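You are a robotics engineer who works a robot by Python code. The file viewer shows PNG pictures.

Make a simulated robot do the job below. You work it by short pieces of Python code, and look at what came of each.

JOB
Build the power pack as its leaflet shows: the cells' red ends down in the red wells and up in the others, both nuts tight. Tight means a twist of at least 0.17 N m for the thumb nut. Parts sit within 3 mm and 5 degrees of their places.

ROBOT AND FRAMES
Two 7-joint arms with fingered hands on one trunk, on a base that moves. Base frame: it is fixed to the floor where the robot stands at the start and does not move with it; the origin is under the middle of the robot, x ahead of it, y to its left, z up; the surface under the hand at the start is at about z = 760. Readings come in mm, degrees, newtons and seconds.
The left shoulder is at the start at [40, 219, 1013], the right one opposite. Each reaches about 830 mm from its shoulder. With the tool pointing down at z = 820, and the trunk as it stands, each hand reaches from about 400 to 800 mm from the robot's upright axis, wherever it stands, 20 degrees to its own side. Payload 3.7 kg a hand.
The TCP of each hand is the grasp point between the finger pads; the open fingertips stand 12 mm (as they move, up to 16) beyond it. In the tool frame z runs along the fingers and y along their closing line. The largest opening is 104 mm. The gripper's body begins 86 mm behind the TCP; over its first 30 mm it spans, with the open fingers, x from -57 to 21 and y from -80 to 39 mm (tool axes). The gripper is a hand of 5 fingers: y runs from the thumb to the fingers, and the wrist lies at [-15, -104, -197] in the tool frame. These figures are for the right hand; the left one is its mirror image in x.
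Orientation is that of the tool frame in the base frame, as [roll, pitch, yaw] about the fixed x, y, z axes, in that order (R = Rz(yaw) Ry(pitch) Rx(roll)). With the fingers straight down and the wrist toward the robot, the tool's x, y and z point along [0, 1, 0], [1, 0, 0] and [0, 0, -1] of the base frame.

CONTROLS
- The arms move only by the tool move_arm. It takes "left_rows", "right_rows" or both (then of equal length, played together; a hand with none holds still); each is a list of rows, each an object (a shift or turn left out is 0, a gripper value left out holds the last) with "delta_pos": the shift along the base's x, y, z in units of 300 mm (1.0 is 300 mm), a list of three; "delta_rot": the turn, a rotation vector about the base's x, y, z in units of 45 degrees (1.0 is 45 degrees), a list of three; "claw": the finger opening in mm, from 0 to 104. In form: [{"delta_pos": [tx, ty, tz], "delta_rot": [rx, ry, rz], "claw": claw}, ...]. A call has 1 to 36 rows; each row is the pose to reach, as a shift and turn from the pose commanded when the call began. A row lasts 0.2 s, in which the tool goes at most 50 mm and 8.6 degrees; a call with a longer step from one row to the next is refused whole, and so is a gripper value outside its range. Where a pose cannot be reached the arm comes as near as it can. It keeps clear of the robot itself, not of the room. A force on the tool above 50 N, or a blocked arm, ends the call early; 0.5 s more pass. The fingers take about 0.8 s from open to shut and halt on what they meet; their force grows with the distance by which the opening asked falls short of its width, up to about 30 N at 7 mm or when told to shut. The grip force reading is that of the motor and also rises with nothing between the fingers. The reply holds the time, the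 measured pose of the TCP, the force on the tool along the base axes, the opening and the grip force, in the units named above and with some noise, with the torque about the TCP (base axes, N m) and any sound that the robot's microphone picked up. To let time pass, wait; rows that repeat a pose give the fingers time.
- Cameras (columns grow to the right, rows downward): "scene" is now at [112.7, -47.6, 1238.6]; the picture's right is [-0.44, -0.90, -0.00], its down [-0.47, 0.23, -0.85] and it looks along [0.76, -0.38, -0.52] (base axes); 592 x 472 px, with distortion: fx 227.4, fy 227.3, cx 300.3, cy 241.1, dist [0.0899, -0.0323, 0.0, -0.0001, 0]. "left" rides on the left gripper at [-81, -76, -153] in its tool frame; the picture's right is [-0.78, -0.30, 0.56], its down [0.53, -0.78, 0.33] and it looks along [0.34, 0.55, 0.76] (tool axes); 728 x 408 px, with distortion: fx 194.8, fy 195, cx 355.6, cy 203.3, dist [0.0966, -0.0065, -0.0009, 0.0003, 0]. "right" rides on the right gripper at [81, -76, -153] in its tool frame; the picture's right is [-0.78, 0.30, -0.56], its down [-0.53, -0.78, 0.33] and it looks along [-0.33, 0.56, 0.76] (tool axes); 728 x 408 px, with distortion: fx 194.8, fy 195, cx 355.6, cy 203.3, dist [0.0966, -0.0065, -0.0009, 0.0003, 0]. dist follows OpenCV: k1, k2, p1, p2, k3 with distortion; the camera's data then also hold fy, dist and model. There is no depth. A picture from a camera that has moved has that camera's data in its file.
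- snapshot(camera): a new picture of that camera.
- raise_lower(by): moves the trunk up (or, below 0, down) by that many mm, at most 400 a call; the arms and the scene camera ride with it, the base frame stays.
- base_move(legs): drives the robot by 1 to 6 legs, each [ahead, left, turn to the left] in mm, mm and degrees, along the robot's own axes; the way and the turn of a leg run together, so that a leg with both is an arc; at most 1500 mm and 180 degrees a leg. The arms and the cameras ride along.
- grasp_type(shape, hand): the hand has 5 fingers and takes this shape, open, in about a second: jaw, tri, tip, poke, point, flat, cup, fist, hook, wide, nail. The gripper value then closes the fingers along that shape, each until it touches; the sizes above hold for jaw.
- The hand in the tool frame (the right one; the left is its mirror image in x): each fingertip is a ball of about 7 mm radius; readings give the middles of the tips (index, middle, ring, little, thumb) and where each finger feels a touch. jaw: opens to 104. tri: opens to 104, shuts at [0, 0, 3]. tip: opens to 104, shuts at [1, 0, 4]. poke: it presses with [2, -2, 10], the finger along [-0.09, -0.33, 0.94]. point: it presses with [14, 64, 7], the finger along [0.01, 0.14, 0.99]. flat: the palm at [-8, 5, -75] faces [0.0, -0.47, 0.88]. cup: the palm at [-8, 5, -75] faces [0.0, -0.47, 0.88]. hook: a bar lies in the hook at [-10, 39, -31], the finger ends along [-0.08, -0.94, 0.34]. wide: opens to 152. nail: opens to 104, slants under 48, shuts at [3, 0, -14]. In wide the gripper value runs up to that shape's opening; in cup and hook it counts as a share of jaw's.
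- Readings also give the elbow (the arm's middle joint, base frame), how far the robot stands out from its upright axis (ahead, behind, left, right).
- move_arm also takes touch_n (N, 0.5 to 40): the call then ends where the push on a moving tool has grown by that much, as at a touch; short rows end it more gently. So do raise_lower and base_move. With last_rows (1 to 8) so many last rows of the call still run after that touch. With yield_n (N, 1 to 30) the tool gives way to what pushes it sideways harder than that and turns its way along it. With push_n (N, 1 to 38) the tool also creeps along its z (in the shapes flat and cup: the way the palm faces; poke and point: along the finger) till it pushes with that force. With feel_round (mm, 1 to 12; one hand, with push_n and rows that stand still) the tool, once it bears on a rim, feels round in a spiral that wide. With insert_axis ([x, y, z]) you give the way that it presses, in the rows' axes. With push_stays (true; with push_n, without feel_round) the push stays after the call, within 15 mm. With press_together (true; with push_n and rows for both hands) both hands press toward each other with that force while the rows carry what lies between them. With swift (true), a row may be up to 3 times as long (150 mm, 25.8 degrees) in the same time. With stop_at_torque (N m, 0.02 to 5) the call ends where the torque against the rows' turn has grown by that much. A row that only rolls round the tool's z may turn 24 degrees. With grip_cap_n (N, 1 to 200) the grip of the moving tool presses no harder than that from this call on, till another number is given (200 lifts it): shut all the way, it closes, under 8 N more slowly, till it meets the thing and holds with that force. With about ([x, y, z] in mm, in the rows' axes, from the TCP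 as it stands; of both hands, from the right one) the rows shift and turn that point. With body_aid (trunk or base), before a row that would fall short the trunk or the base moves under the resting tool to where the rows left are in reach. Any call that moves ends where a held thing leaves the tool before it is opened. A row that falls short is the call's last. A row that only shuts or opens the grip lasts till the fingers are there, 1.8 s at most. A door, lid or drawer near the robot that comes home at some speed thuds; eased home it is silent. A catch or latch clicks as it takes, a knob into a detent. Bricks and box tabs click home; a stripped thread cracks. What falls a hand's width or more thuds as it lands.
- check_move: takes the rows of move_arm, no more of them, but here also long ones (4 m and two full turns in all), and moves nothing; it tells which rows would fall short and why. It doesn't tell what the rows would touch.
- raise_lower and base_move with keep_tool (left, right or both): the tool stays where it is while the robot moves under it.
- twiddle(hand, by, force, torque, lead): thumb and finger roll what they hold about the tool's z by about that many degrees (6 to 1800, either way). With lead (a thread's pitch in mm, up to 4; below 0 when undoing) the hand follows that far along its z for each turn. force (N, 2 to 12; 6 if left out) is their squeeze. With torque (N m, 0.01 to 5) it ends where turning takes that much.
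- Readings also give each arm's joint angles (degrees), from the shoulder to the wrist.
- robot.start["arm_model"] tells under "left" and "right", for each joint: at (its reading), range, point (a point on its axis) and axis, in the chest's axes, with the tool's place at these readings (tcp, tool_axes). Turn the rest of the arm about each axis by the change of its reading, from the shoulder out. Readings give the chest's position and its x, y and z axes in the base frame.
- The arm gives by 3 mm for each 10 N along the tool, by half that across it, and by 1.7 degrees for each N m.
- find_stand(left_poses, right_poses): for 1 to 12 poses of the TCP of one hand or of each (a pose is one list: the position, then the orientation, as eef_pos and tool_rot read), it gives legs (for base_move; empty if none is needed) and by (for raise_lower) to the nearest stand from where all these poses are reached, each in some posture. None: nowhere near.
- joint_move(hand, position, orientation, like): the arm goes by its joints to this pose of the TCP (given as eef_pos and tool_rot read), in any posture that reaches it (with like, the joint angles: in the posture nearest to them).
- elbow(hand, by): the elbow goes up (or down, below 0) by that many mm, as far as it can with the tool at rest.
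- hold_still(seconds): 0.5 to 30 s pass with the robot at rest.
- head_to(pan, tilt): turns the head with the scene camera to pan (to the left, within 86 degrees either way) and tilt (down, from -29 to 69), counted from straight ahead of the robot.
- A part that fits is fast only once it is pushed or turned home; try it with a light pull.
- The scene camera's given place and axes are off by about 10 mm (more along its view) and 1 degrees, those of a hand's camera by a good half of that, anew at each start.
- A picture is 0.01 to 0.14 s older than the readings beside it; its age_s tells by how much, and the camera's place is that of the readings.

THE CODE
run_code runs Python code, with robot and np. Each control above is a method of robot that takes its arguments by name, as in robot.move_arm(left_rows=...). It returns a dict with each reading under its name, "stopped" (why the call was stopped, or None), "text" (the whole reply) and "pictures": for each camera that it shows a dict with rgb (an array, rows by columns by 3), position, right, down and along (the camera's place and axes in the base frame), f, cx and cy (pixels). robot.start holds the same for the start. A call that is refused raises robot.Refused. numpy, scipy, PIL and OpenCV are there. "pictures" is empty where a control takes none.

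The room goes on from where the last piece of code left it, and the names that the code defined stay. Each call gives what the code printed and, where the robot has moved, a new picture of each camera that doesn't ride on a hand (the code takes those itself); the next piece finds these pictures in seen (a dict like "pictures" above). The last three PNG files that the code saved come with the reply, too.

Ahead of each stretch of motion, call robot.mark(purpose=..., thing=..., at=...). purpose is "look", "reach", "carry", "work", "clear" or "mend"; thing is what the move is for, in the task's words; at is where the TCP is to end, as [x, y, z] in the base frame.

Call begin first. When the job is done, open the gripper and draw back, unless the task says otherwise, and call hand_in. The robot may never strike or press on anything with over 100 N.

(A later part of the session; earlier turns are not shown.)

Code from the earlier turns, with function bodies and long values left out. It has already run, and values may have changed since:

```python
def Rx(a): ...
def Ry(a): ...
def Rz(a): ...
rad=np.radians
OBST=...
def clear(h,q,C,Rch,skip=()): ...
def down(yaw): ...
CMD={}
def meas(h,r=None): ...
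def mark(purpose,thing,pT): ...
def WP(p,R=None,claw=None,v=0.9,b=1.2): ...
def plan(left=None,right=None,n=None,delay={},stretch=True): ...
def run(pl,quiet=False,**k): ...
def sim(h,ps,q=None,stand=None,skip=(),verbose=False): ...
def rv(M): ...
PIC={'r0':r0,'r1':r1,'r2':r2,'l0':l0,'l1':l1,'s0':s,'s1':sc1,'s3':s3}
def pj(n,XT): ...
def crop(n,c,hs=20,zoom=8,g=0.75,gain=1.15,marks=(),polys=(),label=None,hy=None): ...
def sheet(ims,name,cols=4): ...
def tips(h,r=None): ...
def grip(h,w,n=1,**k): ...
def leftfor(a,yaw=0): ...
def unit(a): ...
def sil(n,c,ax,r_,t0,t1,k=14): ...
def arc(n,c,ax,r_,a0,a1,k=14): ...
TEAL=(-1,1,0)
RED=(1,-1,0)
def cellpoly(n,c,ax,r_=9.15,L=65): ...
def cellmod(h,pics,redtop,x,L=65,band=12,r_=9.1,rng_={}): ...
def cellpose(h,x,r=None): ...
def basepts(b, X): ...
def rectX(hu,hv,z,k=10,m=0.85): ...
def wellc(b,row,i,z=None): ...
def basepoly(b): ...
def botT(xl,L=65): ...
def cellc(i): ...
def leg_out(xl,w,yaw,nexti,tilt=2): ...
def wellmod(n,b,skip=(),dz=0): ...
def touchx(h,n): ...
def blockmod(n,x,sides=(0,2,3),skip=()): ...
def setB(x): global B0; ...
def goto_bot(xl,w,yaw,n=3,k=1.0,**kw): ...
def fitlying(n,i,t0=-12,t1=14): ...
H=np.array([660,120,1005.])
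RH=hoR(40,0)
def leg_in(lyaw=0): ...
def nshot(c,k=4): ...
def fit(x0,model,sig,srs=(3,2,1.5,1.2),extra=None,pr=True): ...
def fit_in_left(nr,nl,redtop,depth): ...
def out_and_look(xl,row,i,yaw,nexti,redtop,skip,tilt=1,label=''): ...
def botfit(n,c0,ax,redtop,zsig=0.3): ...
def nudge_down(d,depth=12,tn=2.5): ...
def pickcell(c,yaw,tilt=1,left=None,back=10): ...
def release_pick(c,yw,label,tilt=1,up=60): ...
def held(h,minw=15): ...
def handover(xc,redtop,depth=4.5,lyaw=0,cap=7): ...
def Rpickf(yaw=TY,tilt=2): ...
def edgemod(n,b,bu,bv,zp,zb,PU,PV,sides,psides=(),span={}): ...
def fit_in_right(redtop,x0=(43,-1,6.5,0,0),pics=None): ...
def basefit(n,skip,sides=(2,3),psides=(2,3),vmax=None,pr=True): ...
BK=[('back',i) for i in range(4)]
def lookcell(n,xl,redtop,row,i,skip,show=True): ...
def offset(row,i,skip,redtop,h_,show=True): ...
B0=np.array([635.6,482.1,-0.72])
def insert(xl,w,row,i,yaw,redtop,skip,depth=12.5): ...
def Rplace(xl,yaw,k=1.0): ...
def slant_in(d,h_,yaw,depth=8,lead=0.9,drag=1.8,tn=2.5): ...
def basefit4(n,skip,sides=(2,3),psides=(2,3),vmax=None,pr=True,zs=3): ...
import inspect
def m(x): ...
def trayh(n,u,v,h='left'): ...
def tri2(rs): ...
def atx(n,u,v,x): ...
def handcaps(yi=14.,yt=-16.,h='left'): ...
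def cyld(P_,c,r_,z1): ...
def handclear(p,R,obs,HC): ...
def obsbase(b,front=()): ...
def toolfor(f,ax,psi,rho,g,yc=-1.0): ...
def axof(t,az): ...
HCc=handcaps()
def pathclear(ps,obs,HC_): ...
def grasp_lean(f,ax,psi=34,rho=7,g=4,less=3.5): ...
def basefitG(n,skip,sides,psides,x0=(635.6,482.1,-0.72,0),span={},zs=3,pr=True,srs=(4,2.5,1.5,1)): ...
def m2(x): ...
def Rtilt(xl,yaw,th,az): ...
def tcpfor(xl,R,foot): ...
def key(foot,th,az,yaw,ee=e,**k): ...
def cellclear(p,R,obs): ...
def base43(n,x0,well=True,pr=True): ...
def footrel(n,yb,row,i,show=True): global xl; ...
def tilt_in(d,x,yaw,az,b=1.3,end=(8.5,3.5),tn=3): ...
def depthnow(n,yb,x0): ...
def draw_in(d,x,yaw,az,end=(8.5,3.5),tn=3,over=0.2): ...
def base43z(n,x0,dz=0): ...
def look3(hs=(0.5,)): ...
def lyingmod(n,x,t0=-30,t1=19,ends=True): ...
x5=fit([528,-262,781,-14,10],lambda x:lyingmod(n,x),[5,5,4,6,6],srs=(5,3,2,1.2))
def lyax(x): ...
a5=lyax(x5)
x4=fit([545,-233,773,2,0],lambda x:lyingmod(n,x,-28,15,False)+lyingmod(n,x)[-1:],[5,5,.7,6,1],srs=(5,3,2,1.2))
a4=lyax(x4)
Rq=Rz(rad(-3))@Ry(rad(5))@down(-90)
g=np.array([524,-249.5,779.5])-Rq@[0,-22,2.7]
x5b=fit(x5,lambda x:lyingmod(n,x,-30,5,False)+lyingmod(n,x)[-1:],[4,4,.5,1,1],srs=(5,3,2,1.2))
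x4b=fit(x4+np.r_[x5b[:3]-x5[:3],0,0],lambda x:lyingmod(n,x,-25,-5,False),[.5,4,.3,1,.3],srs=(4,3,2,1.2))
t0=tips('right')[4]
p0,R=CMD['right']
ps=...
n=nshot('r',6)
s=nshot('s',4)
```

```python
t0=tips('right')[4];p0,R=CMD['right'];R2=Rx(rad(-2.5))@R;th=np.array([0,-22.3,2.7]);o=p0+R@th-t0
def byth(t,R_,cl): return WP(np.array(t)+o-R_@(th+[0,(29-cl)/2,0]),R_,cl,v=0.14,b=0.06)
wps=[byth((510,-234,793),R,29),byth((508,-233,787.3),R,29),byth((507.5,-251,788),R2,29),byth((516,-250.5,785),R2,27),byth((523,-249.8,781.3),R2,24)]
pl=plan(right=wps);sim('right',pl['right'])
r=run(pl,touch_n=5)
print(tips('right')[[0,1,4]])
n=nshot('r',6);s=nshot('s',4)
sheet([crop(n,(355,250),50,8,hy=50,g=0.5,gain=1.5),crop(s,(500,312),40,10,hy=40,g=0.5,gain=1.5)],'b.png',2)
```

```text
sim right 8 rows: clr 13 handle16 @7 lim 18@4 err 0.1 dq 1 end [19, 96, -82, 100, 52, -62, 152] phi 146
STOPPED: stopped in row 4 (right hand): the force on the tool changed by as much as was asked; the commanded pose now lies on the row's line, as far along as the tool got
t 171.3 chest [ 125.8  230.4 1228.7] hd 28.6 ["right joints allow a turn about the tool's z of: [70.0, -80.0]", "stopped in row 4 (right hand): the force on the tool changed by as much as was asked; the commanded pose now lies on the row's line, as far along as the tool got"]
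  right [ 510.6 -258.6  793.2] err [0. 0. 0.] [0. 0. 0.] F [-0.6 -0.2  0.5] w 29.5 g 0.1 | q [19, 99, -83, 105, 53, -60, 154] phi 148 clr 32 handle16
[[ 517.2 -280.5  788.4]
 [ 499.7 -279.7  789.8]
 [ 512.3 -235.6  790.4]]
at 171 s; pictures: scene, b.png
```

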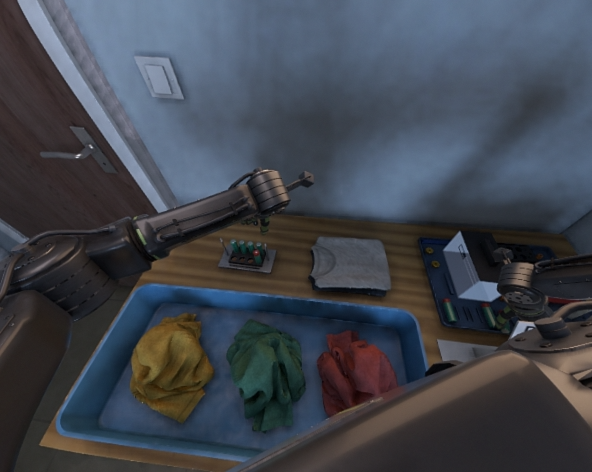

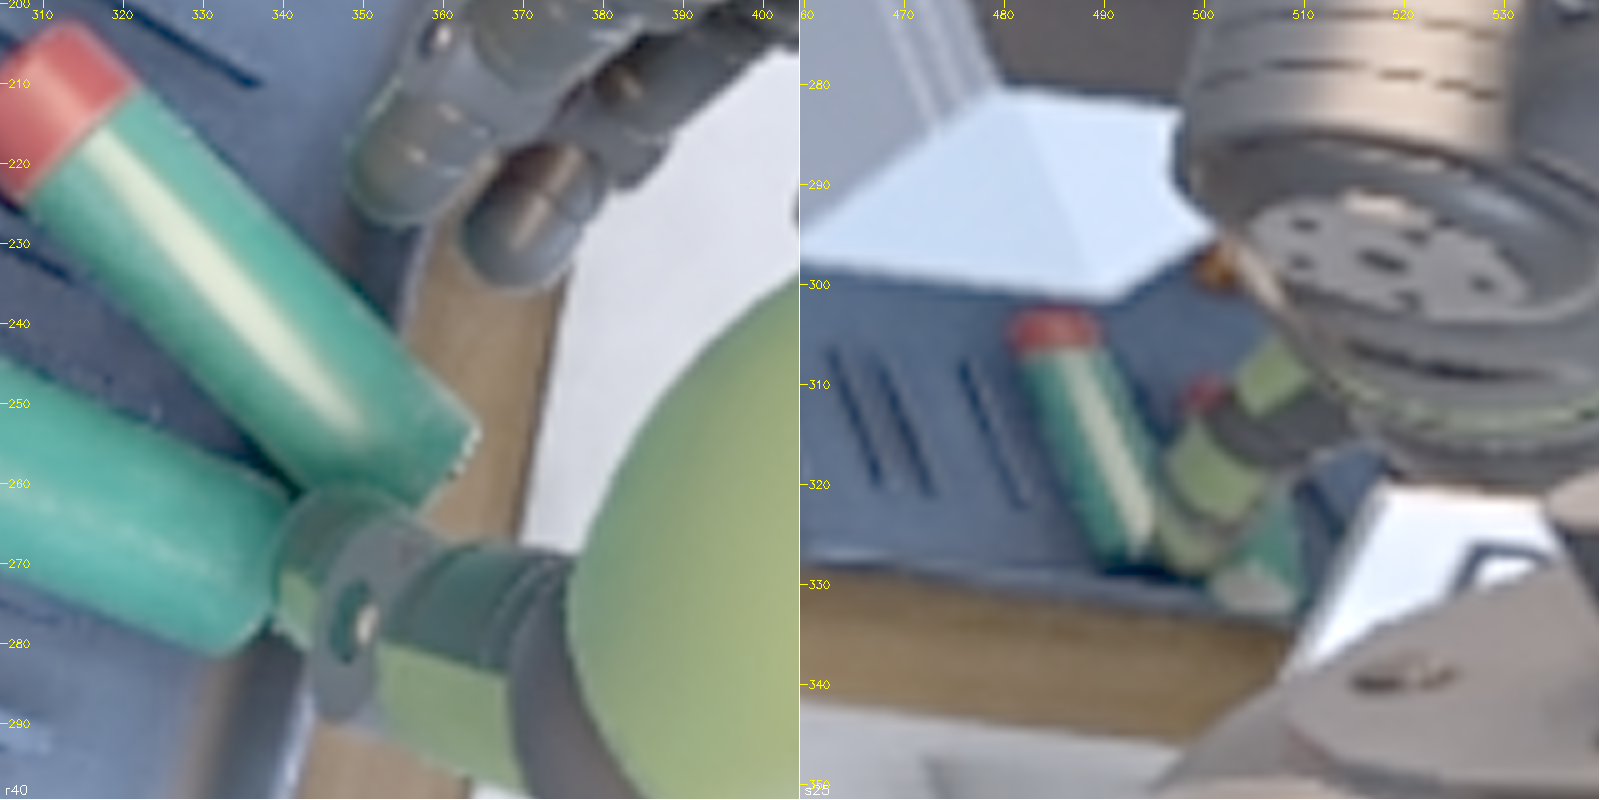

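```python
n='r40'
x5c=fit(x5b,lambda x:lyingmod(n,x,-26,15,False)+lyingmod(n,x)[2:5],[4,4,.5,1.5,1],srs=(5,3,2,1.2))
x4c=fit(x4b+np.r_[x5c[:3]-x5b[:3],0,0],lambda x:lyingmod(n,x,-25,-5,False),[.5,4,.3,1,.3],srs=(4,3,2,1.2))
t0=tips('right')[4];p0,R=CMD['right'];o=p0+R@th-t0+np.r_[(x5c-x5b)[:2],0];print(t0,o)
wps=[byth((505.5,-233,792),R,29),byth((505,-233,787.5),R,29),byth((506,-251,788),R2,29),byth((516,-250.5,785.3),R2,27),byth((523,-249.8,781.5),R2,24)]
pl=plan(right=wps,n=10);print([np.round(p_+R_@th-o,1).tolist() for p_,R_,c_ in pl['right']])
```

```text
fit [530.26, -259.83, 778.99, -21.75, 10.25] sd [0.25, 0.29, 0.49, 0.66, 0.91] n 54/56 med 0.12
fit [546.1, -233.9, 772.43, 1.83, -0.14] sd [0.5, 0.24, 0.3, 0.77, 0.3] n 32/32 med 0.13
[ 512.3 -235.6  790.4] [-2.1 -0.1  0.1]
[[509.7, -234.7, 791.2], [505.6, -233.1, 790.8], [505.1, -235.3, 787.6], [505.4, -240.2, 787.7], [505.7, -245.0, 787.8], [506.3, -249.7, 787.9], [510.7, -250.3, 786.7], [515.3, -249.6, 785.4], [519.5, -248.4, 783.4], [523.1, -247.3, 781.4]]
at 171 s; pictures: none, as the robot has not moved
```

```python
def rowth(t,R_,cl): return (np.array(t)+o-R_@(th+[0,(29-cl)/2,0]),R_,cl)
Rm=Rx(rad(-1.2))@R
ps=[rowth((505.5,-233,792),R,29),rowth((505.5,-233,787.5),R,29),rowth((506,-242,787.7),Rm,29),rowth((506.5,-251,788),R2,29),rowth((516,-250.5,785.3),R2,29),rowth((523,-249.8,781.5),R2,25)]
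r=run({'right':ps},touch_n=5)
print(tips('right')[[0,1,4]])
n=nshot('r',6);s=nshot('s',4)
sheet([crop(n,(355,250),50,8,hy=50,g=0.5,gain=1.5),crop(s,(500,312),40,10,hy=40,g=0.5,gain=1.5)],'b.png',2)
```

```text
t 173.8 chest [ 125.8  230.4 1228.8] hd 28.6 ["right joints allow a turn about the tool's z of: [70.0, -80.0]"]
  right [ 520.1 -269.6  785.4] err [-0.1  0.5  0.3] [ 0.   0.  -0.1] F [-0.7  0.5  0.2] w 25.8 g 0.0 | q [18, 96, -82, 101, 52, -62, 153] phi 147 clr 16 handle16
[[ 527.7 -289.5  782.4]
 [ 509.7 -287.4  784.2]
 [ 520.7 -250.2  782.4]]
at 174 s; pictures: scene, b.png
```

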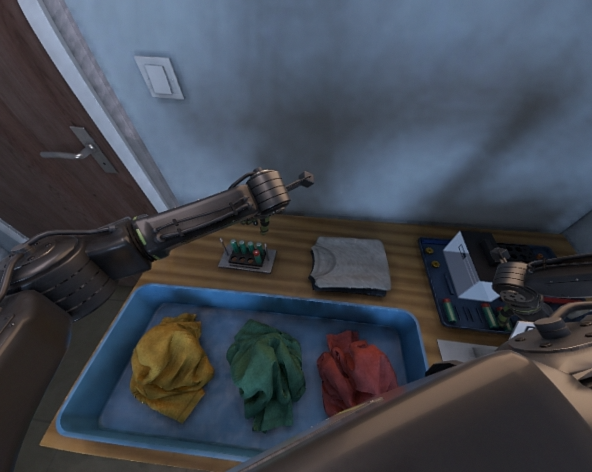

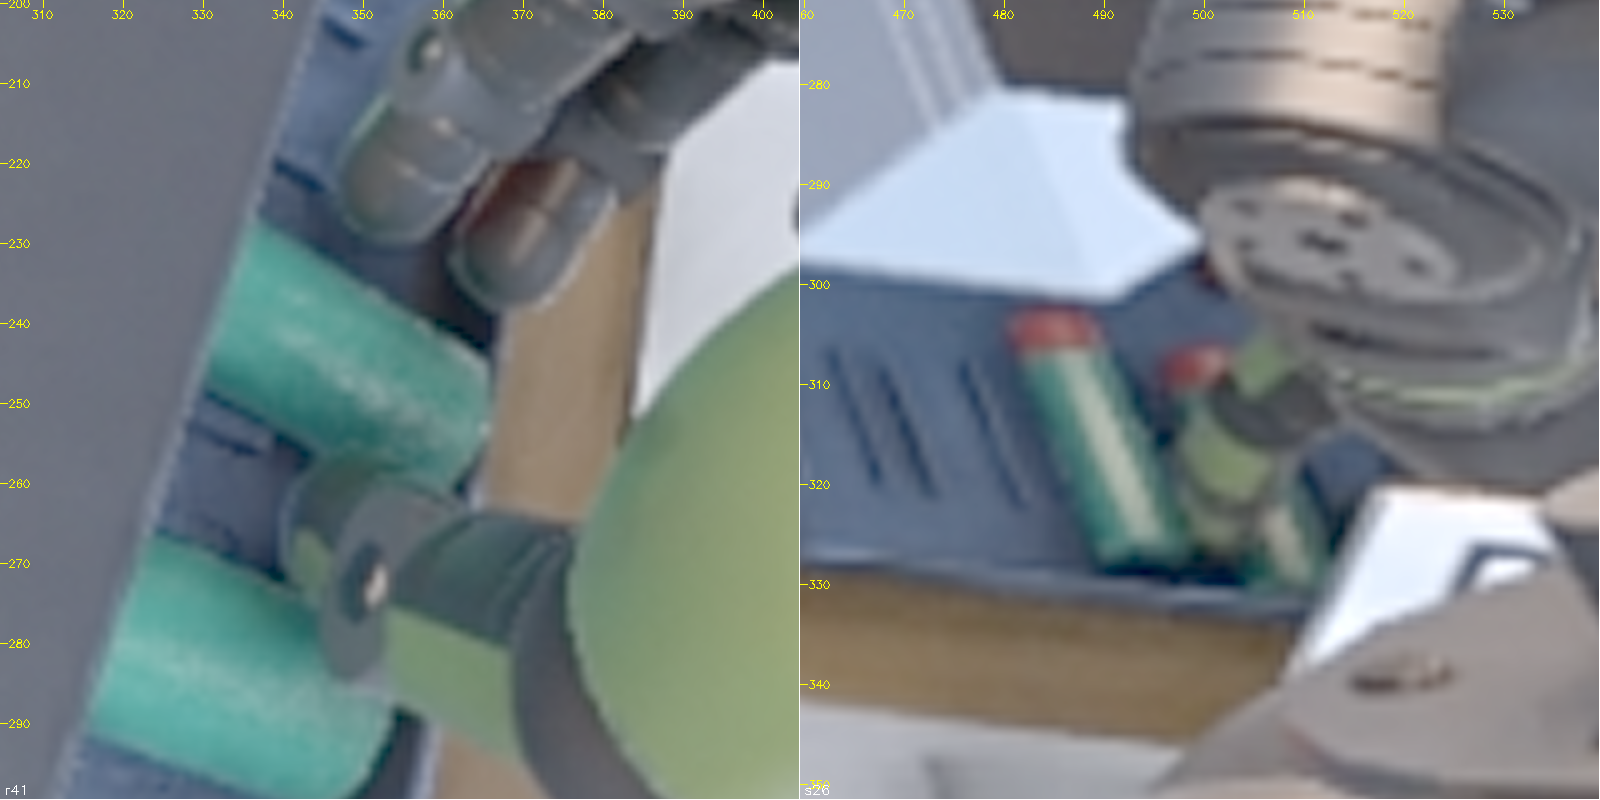

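```python
n=nshot('r',8)
x5d=fit([540,-265,773,1.7,0],lambda x:lyingmod(n,x,-30,-6,False)[:1]+lyingmod(n,x,-14,0,False)[1:]+lyingmod(n,x,-14,0,False)[:1]+lyingmod(n,x)[-1:],[5,4,3,1.5,1],srs=(5,3,2,1.2))
x4d=fit([543,-234,772.5,1.7,0],lambda x:lyingmod(n,x,-20,-2,False)+lyingmod(n,x)[-1:],[5,4,.5,1.5,.3],srs=(5,3,2,1.2))
a5=lyax(x5d);a4=lyax(x4d)
sheet([crop(n,(345,260),45,10,hy=45,g=0.6,gain=1.4,polys=cellpoly(n,x5d[:3]+a5*32.5,a5)+cellpoly(n,x4d[:3]+a4*32.5,a4))],'b.png',1)
```

```text
fit [539.75, -267.28, 773.61, 0.4, -0.34] sd [2.02, 1.43, 2.51, 1.11, 0.96] n 42/62 med 0.1
fit [544.07, -233.16, 772.43, 1.89, -0.01] sd [0.48, 0.33, 0.49, 1.15, 0.3] n 31/46 med 0.08
at 174 s; pictures: b.png
```

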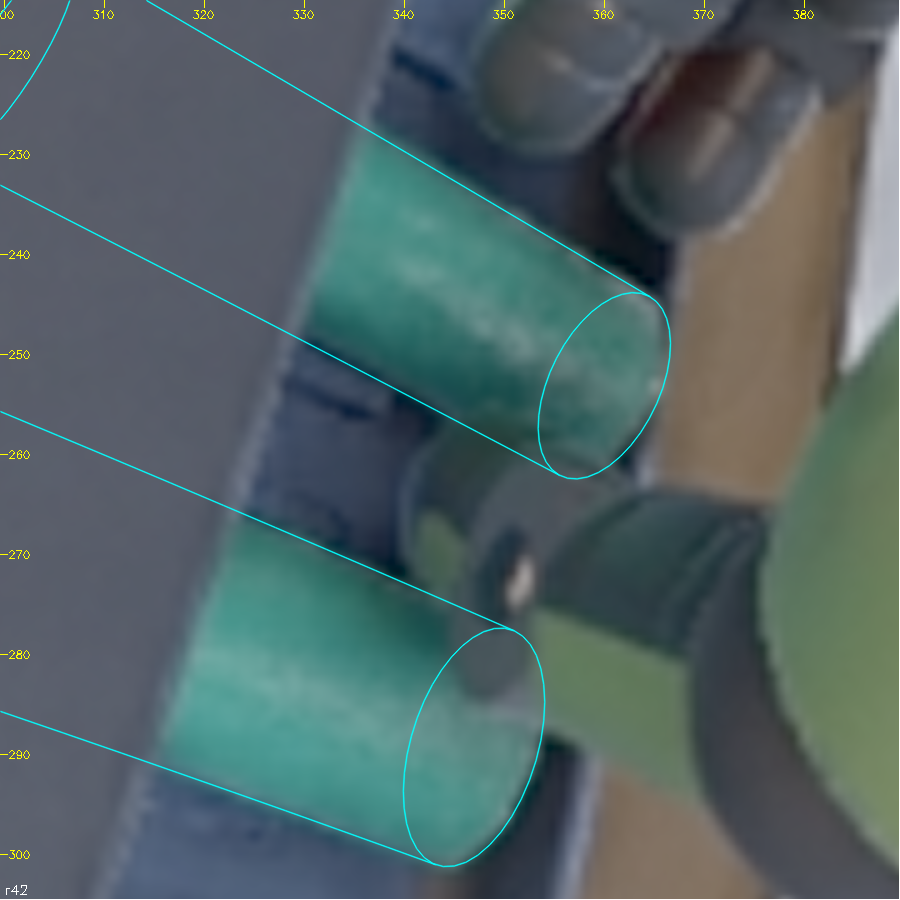

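```python
Rq=Rpickf(1.2,1.5);e=CMD['right'][0]-meas('right')[0]
cc=np.array([539.3,-267.5,773.]);g=cc+[-9.5,17.6,1.5]-Rq@[0,-17.5,3.0]
print(g,e)
pl=plan(right=[WP(g+e+[0,0,5],Rq,20,v=0.2,b=0.05),WP(g+e,Rq,v=0.1)]);sim('right',pl['right'])
r=run(pl,touch_n=4);print(tips('right')[[0,1,4]])
```

```text
[ 530.3 -267.2  778.4] [ 0.1 -0.5 -0.3]
 sim right 5 rows: clr 16 handle16 @0 lim 15@4 err 0.1 dq 2 end [18, 95, -83, 101, 45, -60, 157] phi 148
t 175.3 chest [ 125.6  230.5 1228.8] hd 28.6 ['right_touch: [-, -, -, -, [2.6, -18.4, 10.5]]', "right joints allow a turn about the tool's z of: [70.0, -80.0]"]
  right [ 530.1 -267.   778.9] err [-0.2  0.7  0.7] [-0.2 -0.3 -0.2] F [ 0.7 -1.9  2.4] w 19.2 g 0.1 | q [18, 96, -83, 102, 44, -60, 158] phi 148 clr 21 handle16
[[ 539.5 -284.   775.8]
 [ 521.1 -284.4  776. ]
 [ 529.8 -252.3  776.4]]
at 175 s; pictures: scene
```

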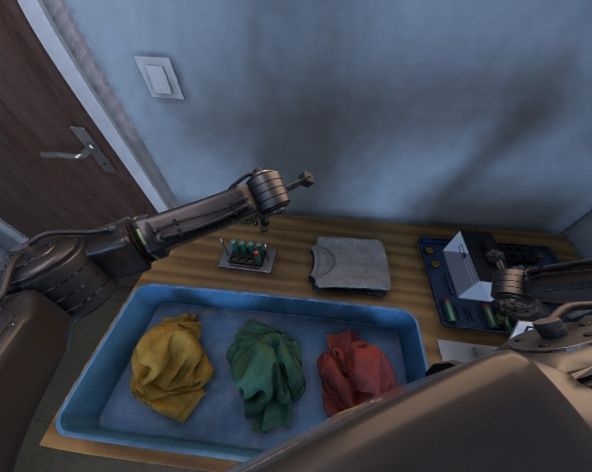

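```python
r=grip('right',0,grip_cap_n=6);print(r['right_fingertips'],tips('right')[[0,1,4],2])
```

```text
t 176.4 chest [ 125.4  230.5 1228.8] hd 28.6 ['left_mean force: [0.17, -0.05, -0.32]', 'right_mean force: [-0.76, -1.3, 2.3]', 'right_touch: [[9.4, 9.8, 5.2], [-8.1, 9.2, 4.7], -, -, [-0.1, -7.7, 5.4]]', "right joints allow a turn about the tool's z of: [70.0, -80.0]"]
  right [ 529.1 -267.4  779.6] err [-1.2  0.2  1.4] [-0.2 -0.2 -0.2] F [-0.3 -2.2  1.6] w 14.5 g 6.4 | q [18, 95, -83, 102, 44, -60, 158] phi 148 clr 21 handle16
[[8.6, 14.1, 3.5], [-8.1, 14.4, 3.8], [-25.6, -7.0, -60.5], [-35.9, -6.9, -65.8], [0.1, -13.3, 2.2]] [776.7 776.8 776.7]
at 176 s; pictures: scene
```

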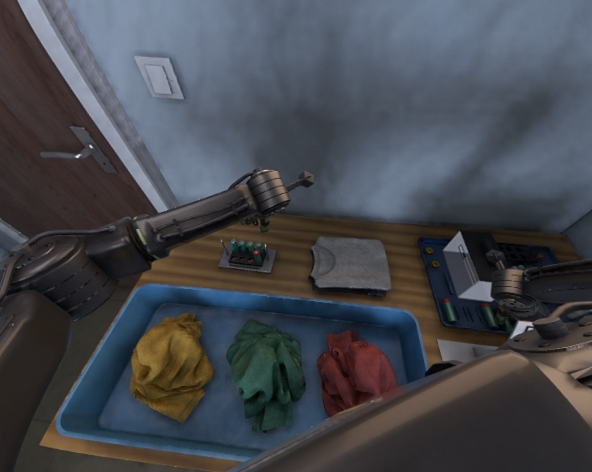

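```python
mark('carry','sixth cell to the left hand',H)
p0,R=CMD['right']
r=run({'right':[(p0+[0,0,2.5],R,None),(p0+[0,0,8],R,None)]});print(r['right_fingertips'])
n=nshot('r',6)
xx=fit([42,-0.5,6,0,0],lambda x:[(n,X,Xo,TEAL,1,10) for X,Xo in sil(n,*cellpose('right',x),9.1,-58,-34)],[1,0.7,4,.02,.06],srs=(4,2.5,1.2))
ct,ax=cellpose('right',xx)
sheet([crop(n,(350,250),45,10,hy=45,g=0.6,gain=1.4,polys=cellpoly(n,ct,ax))],'b.png',1)
```

```text
t 177.5 chest [ 125.8  230.4 1228.7] hd 28.6 ['right_touch: [[9.1, 8.8, 5.2], [-8.2, 8.1, 5.2], -, -, [0.3, -8.8, 5.3]]', "right joints allow a turn about the tool's z of: [70.0, -80.0]"]
  right [ 530.6 -266.2  785.2] err [ 0.3  1.5 -1. ] [-0.1 -0.3 -0.3] F [-0.5 -0.1  0.2] w 13.9 g 6.0 | q [18, 97, -83, 103, 45, -60, 157] phi 148 clr 26 handle16
[[7.8, 13.3, 3.7], [-8.1, 14.4, 3.8], [-24.5, -4.7, -66.1], [-37.2, -5.8, -69.8], [0.5, -14.4, 3.0]]
fit [42.0, -0.48, 5.69, -0.0, 0.01] sd [1.0, 0.68, 2.45, 0.02, 0.05] n 8/28 med 0.02
at 177 s; pictures: scene, b.png
```

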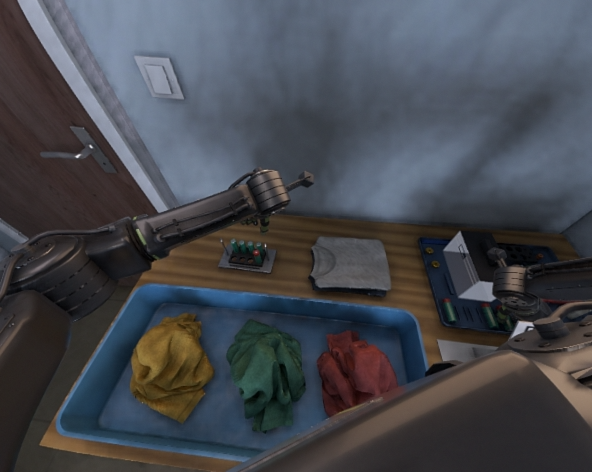

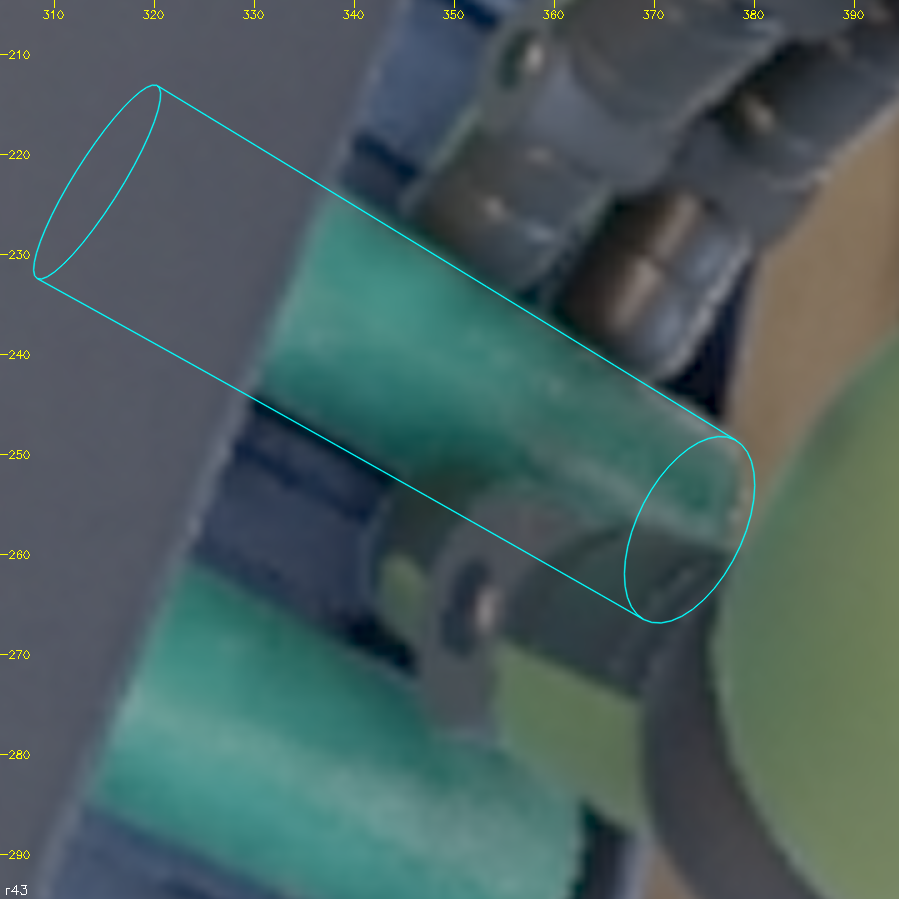

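```python
def leg_in2(lyaw=0,lift=True):
    p0=CMD['right'][0];a=RH[:,0];pL=CMD['left'][0]
    right=[WP(p0+[-2,0,16],v=0.2,b=0.2),WP(np.r_[p0[:2]+[3,15],927],v=0.6),WP((655,min(-30,p0[1]+170),975),Rz(rad(-45))@Rx(rad(10))@down(0),v=0.75),WP(H,RH,v=0.8)]
    left=([WP(pL+[0,-10,70])] if lift else [])+[WP(H+a*68+RH[:,2]*7,leftfor(a,lyaw),27)]
    pl=plan(right=right,left=left);sim('right',pl['right']);sim('left',pl['left']);return pl
pl=leg_in2(lift=False)
r=run(pl)
if not r['stopped']: xc=fit_in_right(True)
```

```text
sim right 21 rows: clr 31 leaf10 @0 lim 13@15 err 0.1 dq 5 end [31, 103, -57, 127, 35, -18, 112] phi 113
 sim left 21 rows: clr 162 bin5 @20 lim 15@20 err 0.1 dq 3 end [65, -8, -70, 73, 61, -43, 61] phi 57
t 182.1 chest [ 126.8  230.5 1227.8] hd 28.6 ['right_touch: [[8.7, 8.8, 5.5], [-8.7, 9.2, 6.6], -, -, [-0.1, -7.9, 4.2]]', "left joints allow a turn about the tool's z of: [10.0, -60.0]", "right joints allow a turn about the tool's z of: [120.0, -360.0]"]
  left [ 657.7  175.7 1044.3] err [-2.3 -0.9  1. ] [-0.4  0.1 -0.1] F [ 0.3 -0.7 -0.4] w 22.7 g 0.1 | q [78, -5, -87, 74, 70, -31, 71] phi 79 clr 197 wall15
  right [ 659.9  121.9 1006.5] err [-0.1  1.9  1.5] [ 0.4 -0.  -0.1] F [ 0.  -0.1 -0.2] w 14.0 g 6.3 | q [31, 103, -57, 127, 35, -18, 113] phi 113 clr 94 shelf5
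fit [40.19, 2.49, 6.48, 0.02, 0.0, -1.75, -0.07, -0.76, 8.8] sd [0.27, 0.43, 0.76, 0.01, 0.01, 0.37, 0.65, 0.68, 0.27] n 108/139 med 0.13
at 182 s; pictures: scene, a.png
```

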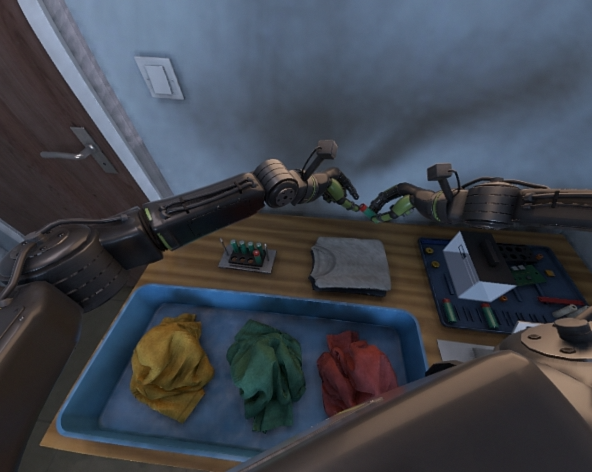

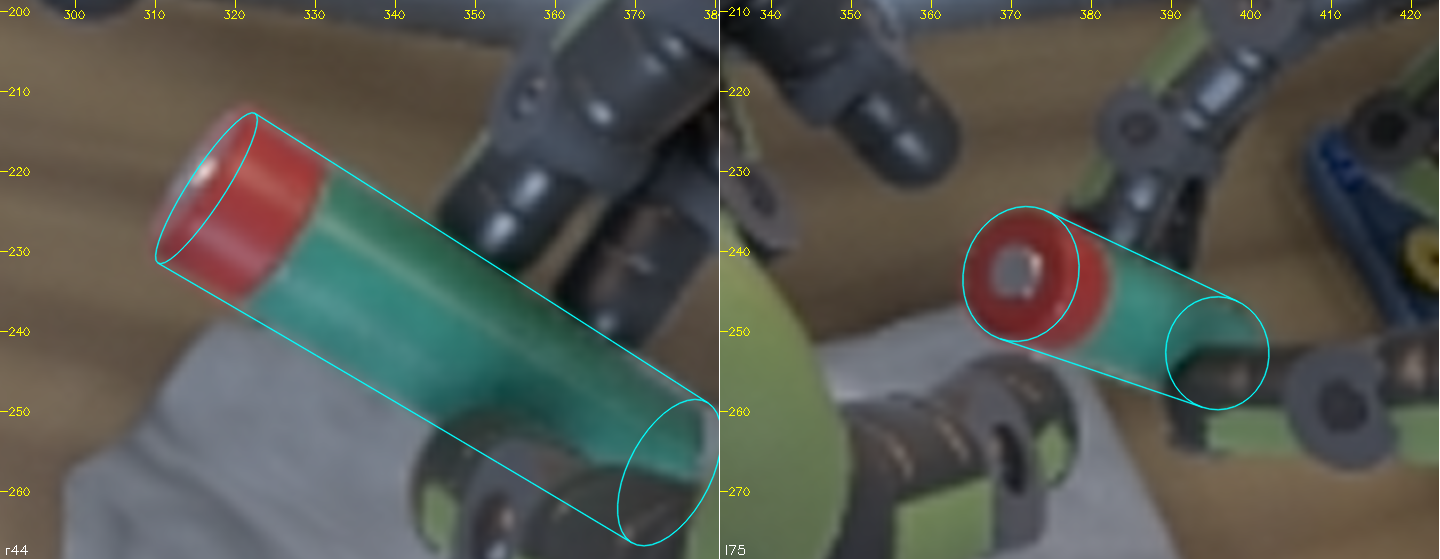

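```python
def fit_in_right2(x0=(42.5,0,6.5,0,0),pics=None):
    nr,nl=pics or (nshot('r'),nshot('l'))
    def m(x):
        p,R=meas('right');ax=R@unit([1,x[3],x[4]]);out=[]
        for n,t0,c in ((nr,-27,p+R@x[:3]),(nl,-24,p+R@x[:3]+x[5:8])):
            out+=[(n,X,Xo,TEAL,1,12) for X,Xo in sil(n,c,ax,9.1,t0,-14)]
            out+=[(n,X,Xo,RED,1,12) for X,Xo in sil(n,c,ax,9.1,-9,-2,5)]
            out.append((n,*arc(n,c-ax*0.3,ax,8.8,110,250),RED,1,8))
            X,Xo=arc(n,c-ax*10.6,ax,9.1,-55,55);out.append((n,X,X-ax,RED,1,20))
        X,Xo=arc(nr,c*0+p+R@x[:3]-ax*64.6,ax,9.0,-10,60,8);out.append((nr,X,X-ax,TEAL,1,10))
        return out
    x=fit(list(x0)+[0,0,0],m,[4,3,4,.04,.04,1.2,1.2,1.2],srs=(4,2.5,1.5,1.2),extra=lambda x:(x[1:3]-x[3:5]*x[0]-[0,6])/[1.2,1.5])
    ct,ax=cellpose('right',x)
    sheet([crop(nr,pj(nr,ct-ax*20)[0],45,8,hy=35,polys=cellpoly(nr,ct,ax)),crop(nl,pj(nl,ct-ax*20)[0],45,8,hy=35,polys=cellpoly(nl,ct+x[5:8],ax))],'a.png',2)
    return x
xc=fit_in_right2(pics=('r44','l75'))
```

```text
fit [40.22, 4.06, 9.48, 0.07, 0.11, -2.05, -2.01, -0.59] sd [0.26, 0.41, 0.76, 0.01, 0.01, 0.46, 0.7, 0.96] n 111/140 med 0.13
at 182 s; pictures: a.png
```

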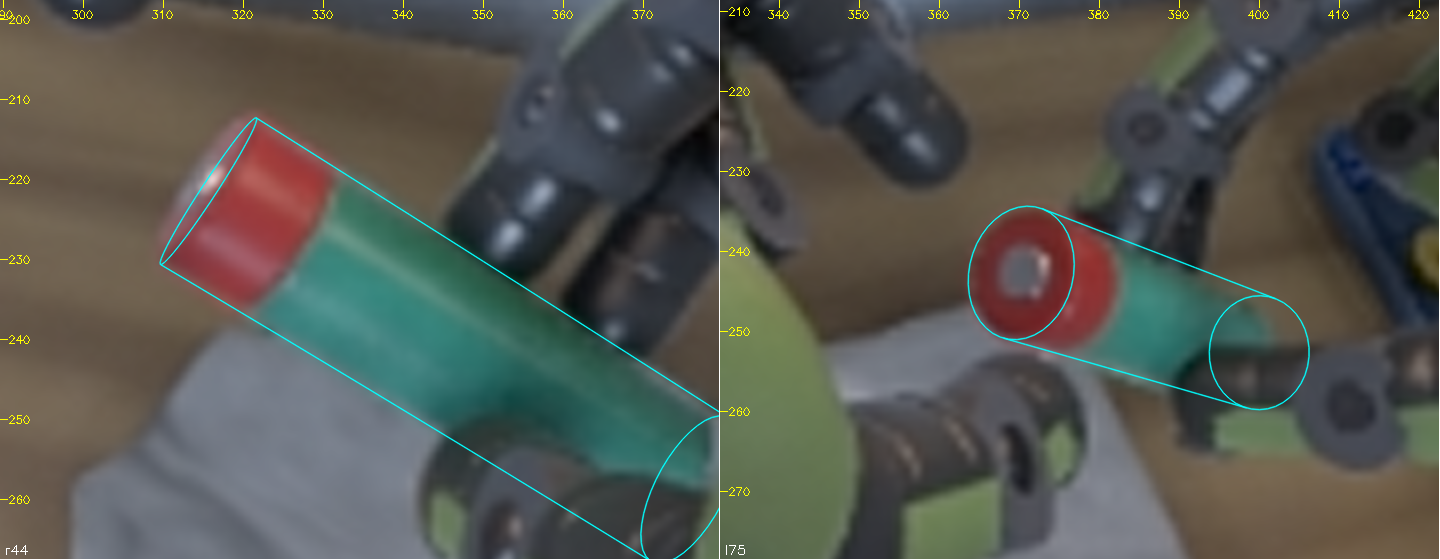

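```python
def fit_in_right2(x0=(42.5,0,6.5,0,0),pics=None):
    nr,nl=pics or (nshot('r'),nshot('l'))
    def m(x):
        p,R=meas('right');ax=R@unit([1,x[3],x[4]]);out=[]
        for n,t0,c in ((nr,-27,p+R@x[:3]),(nl,-24,p+R@x[:3]+x[5:8])):
            out+=[(n,X,Xo,TEAL,1,12) for X,Xo in sil(n,c,ax,9.1,t0,-14)]
            out+=[(n,X,Xo,RED,1,12) for X,Xo in sil(n,c,ax,9.1,-9,-2,5)]
            if n==nl: out.append((n,*arc(n,c-ax*0.3,ax,8.8,110,250),RED,1,8))
            X,Xo=arc(n,c-ax*10.8,ax,9.1,-55,55);out.append((n,X,X-ax,RED,1,20))
        X,Xo=arc(nl,c-ax*64.4,ax,9.0,-70,70,16);k=pj(nl,X)[:,1]<pj(nl,c-ax*64.4)[0,1];out.append((nl,X[:7],Xo[:7],TEAL,1,10) if k[0] else (nl,X[-7:],Xo[-7:],TEAL,1,10))
        return out
    x=fit(list(x0)+[0,0,0],m,[4,3,4,.04,.04,1.2,1.2,1.2],srs=(4,2.5,1.5,1.2),extra=lambda x:(x[1:3]-x[3:5]*x[0]-[0,6])/[0.8,1.2])
    ct,ax=cellpose('right',x)
    sheet([crop(nr,pj(nr,ct-ax*20)[0],45,8,hy=35,polys=cellpoly(nr,ct,ax)),crop(nl,pj(nl,ct-ax*20)[0],45,8,hy=35,polys=cellpoly(nl,ct+x[5:8],ax))],'a.png',2)
    return x
xc=fit_in_right2(pics=('r44','l75'))
```

```text
fit [42.12, 2.7, 6.55, 0.03, 0.01, -1.65, -0.91, -1.69] sd [0.32, 0.45, 0.79, 0.01, 0.01, 0.47, 0.72, 0.95] n 96/125 med 0.14
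at 182 s; pictures: a.png
```

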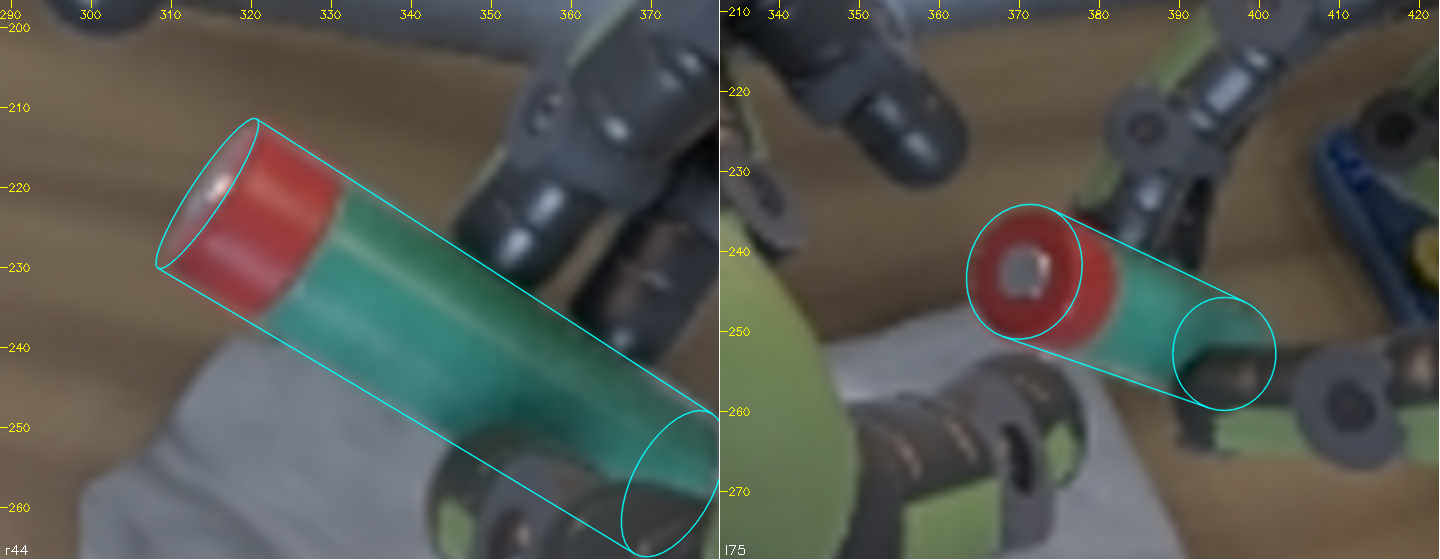

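```python
mark('reach','red end of the sixth cell',H+RH[:,0]*38)
xl=handover(xc,True,4.5);print(xl)
```

```text
fit [-0.18, -1.9, -4.45, 0.01, -0.01] sd [1.92, 0.9, 0.5, 0.02, 0.02] n 2/56 med 0.2
t 184.8 chest [ 126.9  230.5 1227.8] hd 28.6 ['left_mean force: [0.48, -0.18, -0.11]', 'left_touch: [[-2.5, 9.0, 5.6], -, -, -, [-1.8, -7.8, 2.8]]', 'right_mean force: [-0.48, 0.18, -0.08]', 'right_touch: [[8.4, 9.4, 5.6], [-8.7, 8.5, 6.0], -, -, [0.1, -8.2, 4.7]]', "left joints allow a turn about the tool's z of: [10.0, -50.0]"]
  left [ 660.1  157.  1023.4] err [-3.1  1.7  0.8] [-0.5 -0.1  0.3] F [ 0.5 -0.6  0.1] w 10.6 g 5.5 | q [75, -9, -88, 69, 72, -30, 68] phi 78 clr 193 wall15
t 186.1 chest [ 127.1  230.4 1227.8] hd 28.6 ['left_mean force: [0.26, -0.36, -0.17]', 'left_touch: [[-1.1, 9.6, 4.3], -, -, -, [-2.3, -8.4, 3.5]]', 'right_mean force: [-0.34, 0.59, -0.06]', "right joints allow a turn about the tool's z of: [120.0, -360.0]"]
  right [ 660.   121.7 1006.8] err [0.  1.7 1.8] [ 0.4 -0.  -0.1] F [-0.4  0.7  0.2] w 27.5 g 0.0 | q [31, 103, -57, 127, 35, -18, 113] phi 113 clr 94 shelf5
fit [-4.57, -0.94, -1.85, 0.11, 0.02, 0.56, 1.97, -1.56] sd [0.42, 0.42, 0.78, 0.01, 0.01, 0.57, 0.41, 0.7] n 107/140 med 0.13
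[-4.6 -0.9 -1.9  0.1  0. ]
at 186 s; pictures: scene, b.png
```

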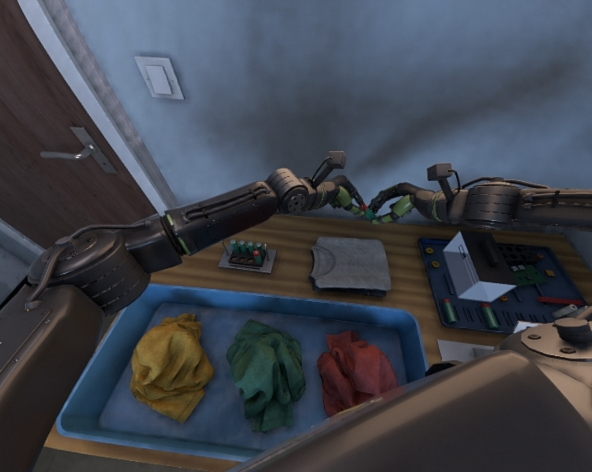

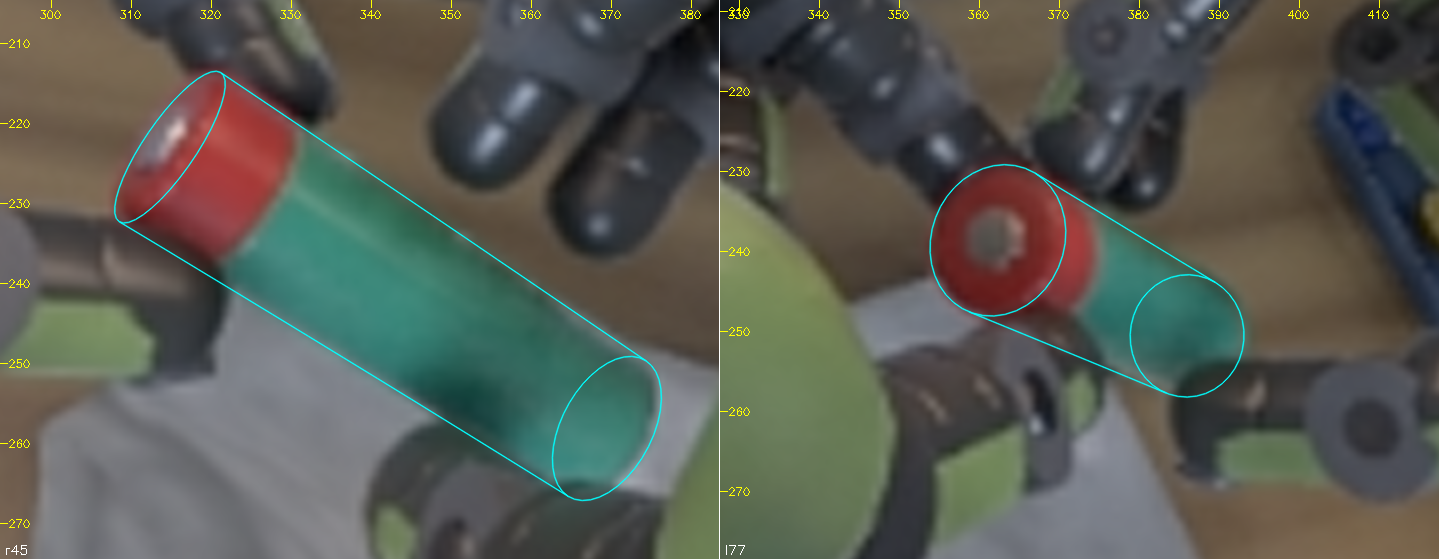

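```python
n=nshot('l',6)
sheet([crop(m_,(368,243),30,10,hy=24,g=0.6,gain=1.3) for m_ in ['l76','l77',n,'l58']],'b.png',2)
for k in PIC:
    rd=PIC[k].get('read')
    if k[0]=='l' and rd and rd.get('left_touch') and k in ('l12','l13','l14','l22','l25','l26','l30','l35','l36','l40','l45','l50','l55','l77'): print(k,rd['left_width'],rd['left_touch'][0],rd['left_touch'][4])
```

```text
l25 11.3 [0.1, 8.7, 3.9] [-1.1, -8.9, 3.6]
l26 11.5 [0.2, 8.0, 4.5] [-0.8, -9.1, 2.7]
l35 12.0 [-0.6, 7.9, 5.9] [-1.2, -9.8, 3.1]
l36 11.5 [-0.3, 6.5, 5.2] [-0.8, -9.7, 2.7]
l40 13.9 [0.1, 8.0, 3.9] [-1.3, -9.3, 2.8]
l45 12.3 [-0.2, 8.1, 3.9] [0.4, -10.1, 2.7]
l50 14.4 [-0.1, 6.8, 4.5] [-0.7, -11.7, 2.6]
l55 13.1 [0.9, 8.1, 3.6] [-0.3, -10.7, 2.3]
l77 12.4 [-1.1, 9.6, 4.3] [-2.3, -8.4, 3.5]
at 186 s; pictures: b.png
```

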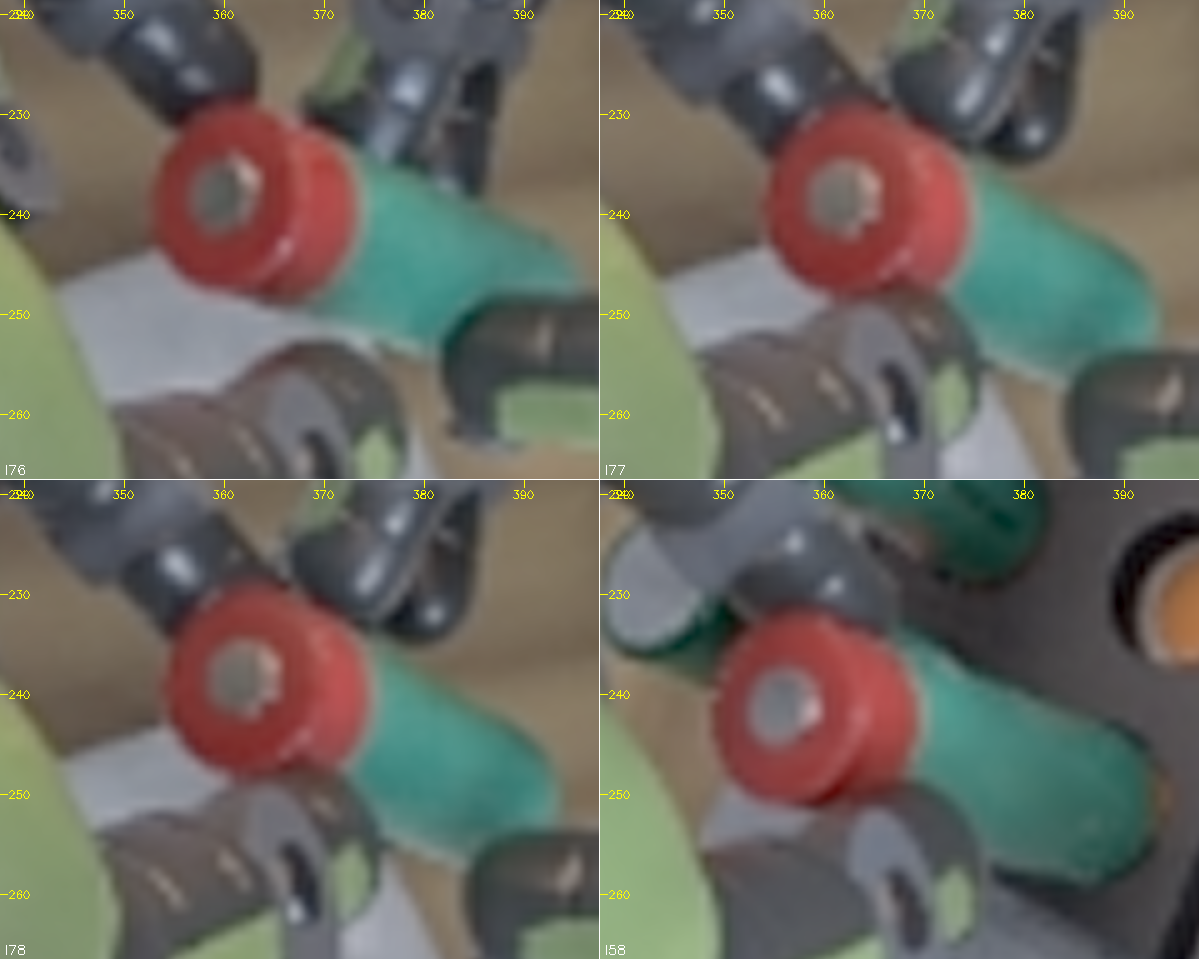

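```python
YW,TH_,AZ_=-43,9,160
def leg_out2(xl,w,cnext):
    R=Rtilt(xl,YW,TH_,AZ_);hi=-axof(90,AZ_);pre=tcpfor(xl,R,w+hi*1.6+[0,0,10]);pL,RL=CMD['left'];pR,RR=CMD['right'];a=-RL[:,2]
    left=[WP(pL+a*45-[0,0,5],v=0.6),WP(pre+[-6,-15,125],R,v=0.8,b=2),WP(pre+[-3,0,50],R,v=0.6),WP(pre,R,v=0.4)]
    if cnext is None: return left,None
    Rq=Rpickf(tilt=1.5);pq=np.array(cnext)+[-10,0,40]
    right=[WP(pR-RR[:,2]*30,v=0.6),WP((660,min(-30,pq[1]+170),975),Rz(rad(-45))@Rx(rad(10))@down(0)),WP(pq+[3,12,115],Rq),WP(pq,Rq,22.5,v=0.6)]
    return left,right
def lookfront(i,skip):
    global xl
    n=nshot('l',6);y=basefit4(n,skip,vmax=14*(3-2*i))
    x=fit(xl,lambda x:cellmod('left',[n],True,x),[0.6,0.6,0.4,.1,.1],srs=(4,3,2,1.2))
    ct,ax=cellpose('left',x);w=wellc(y[:3],'front',i)+[0,0,y[3]];d=ct-ax*65-w;print('foot-well',d,'axis',ax*100)
    sheet([crop(n,pj(n,ct-ax*65)[0]+[0,-15],60,10,hy=45,polys=cellpoly(n,ct,ax)+[pj(n,P_+[0,0,y[3]]) for P_ in basepoly(y[:3])[:10]])],'a.png',1)
    return d,x,y
skip=BK+[('front',0),('front',3)]
w=wellc(B0,'front',0);L_,R_=leg_out2(xl,w+[0.5,1.3,0],(544,-233.5,773))
pl=plan(left=L_,right=R_,stretch=False,delay={'left':1})
for h in pl: sim(h,pl[h])
OB=obsbase(B0,(3,));print(pathclear(pl['left'],OB,HCc)[0],min(cellclear(p_,R__,OB) for p_,R__,c_ in pl['left']))
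mark('carry','sixth cell into its front well',pl['left'][-1][0]-[0,0,18])
r=run(pl)
if not r['stopped']: d,x,y=lookfront(0,skip)
```

```text
sim left 18 rows: clr 96 bin16 @16 lim 14@0 err 0.1 dq 11 end [64, 20, -77, 56, 104, -49, -53] phi 75
 sim right 18 rows: clr 35 cover15 @17 lim 12@4 err 0.1 dq 8 end [16, 99, -76, 110, 46, -67, 157] phi 142
(13.973353829879013, 'b0', 'itip', 16) (9.825615459615301, 'b0')
t 191.0 chest [ 124.9  231.2 1227.3] hd 28.6 ['left_touch: [[-2.0, 8.8, 4.2], -, -, -, [-1.6, -8.6, 2.1]]', "left joints allow a turn about the tool's z of: [30.0, -20.0]", "right joints allow a turn about the tool's z of: [50.0, -90.0]"]
  left [615.6 531.  855. ] err [-2.   0.   2.1] [-0.2  0.2 -0.3] F [ 0.1  0.4 -0.3] w 12.4 g 6.7 | q [63, 20, -76, 56, 103, -50, -53] phi 74 clr 98 bin16
  right [ 535.8 -234.4  810.6] err [ 1.8 -0.9 -2.4] [-0.2 -0.2  0. ] F [-1.1 -0.1  0. ] w 21.5 g 0.0 | q [16, 99, -76, 110, 46, -67, 157] phi 142 clr 33 cover15
fit [636.53, 483.28, -0.7, -0.25] sd [0.58, 0.53, 0.14, 1.12] n 57/73 med 0.13
fit [-4.04, -1.54, -1.81, 0.07, 0.02] sd [0.24, 0.25, 0.36, 0.01, 0.01] n 57/70 med 0.1
foot-well [-3.2 -1.5 12.1] axis [-11.4   8.3  99. ]
at 191 s; pictures: scene, a.png
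```

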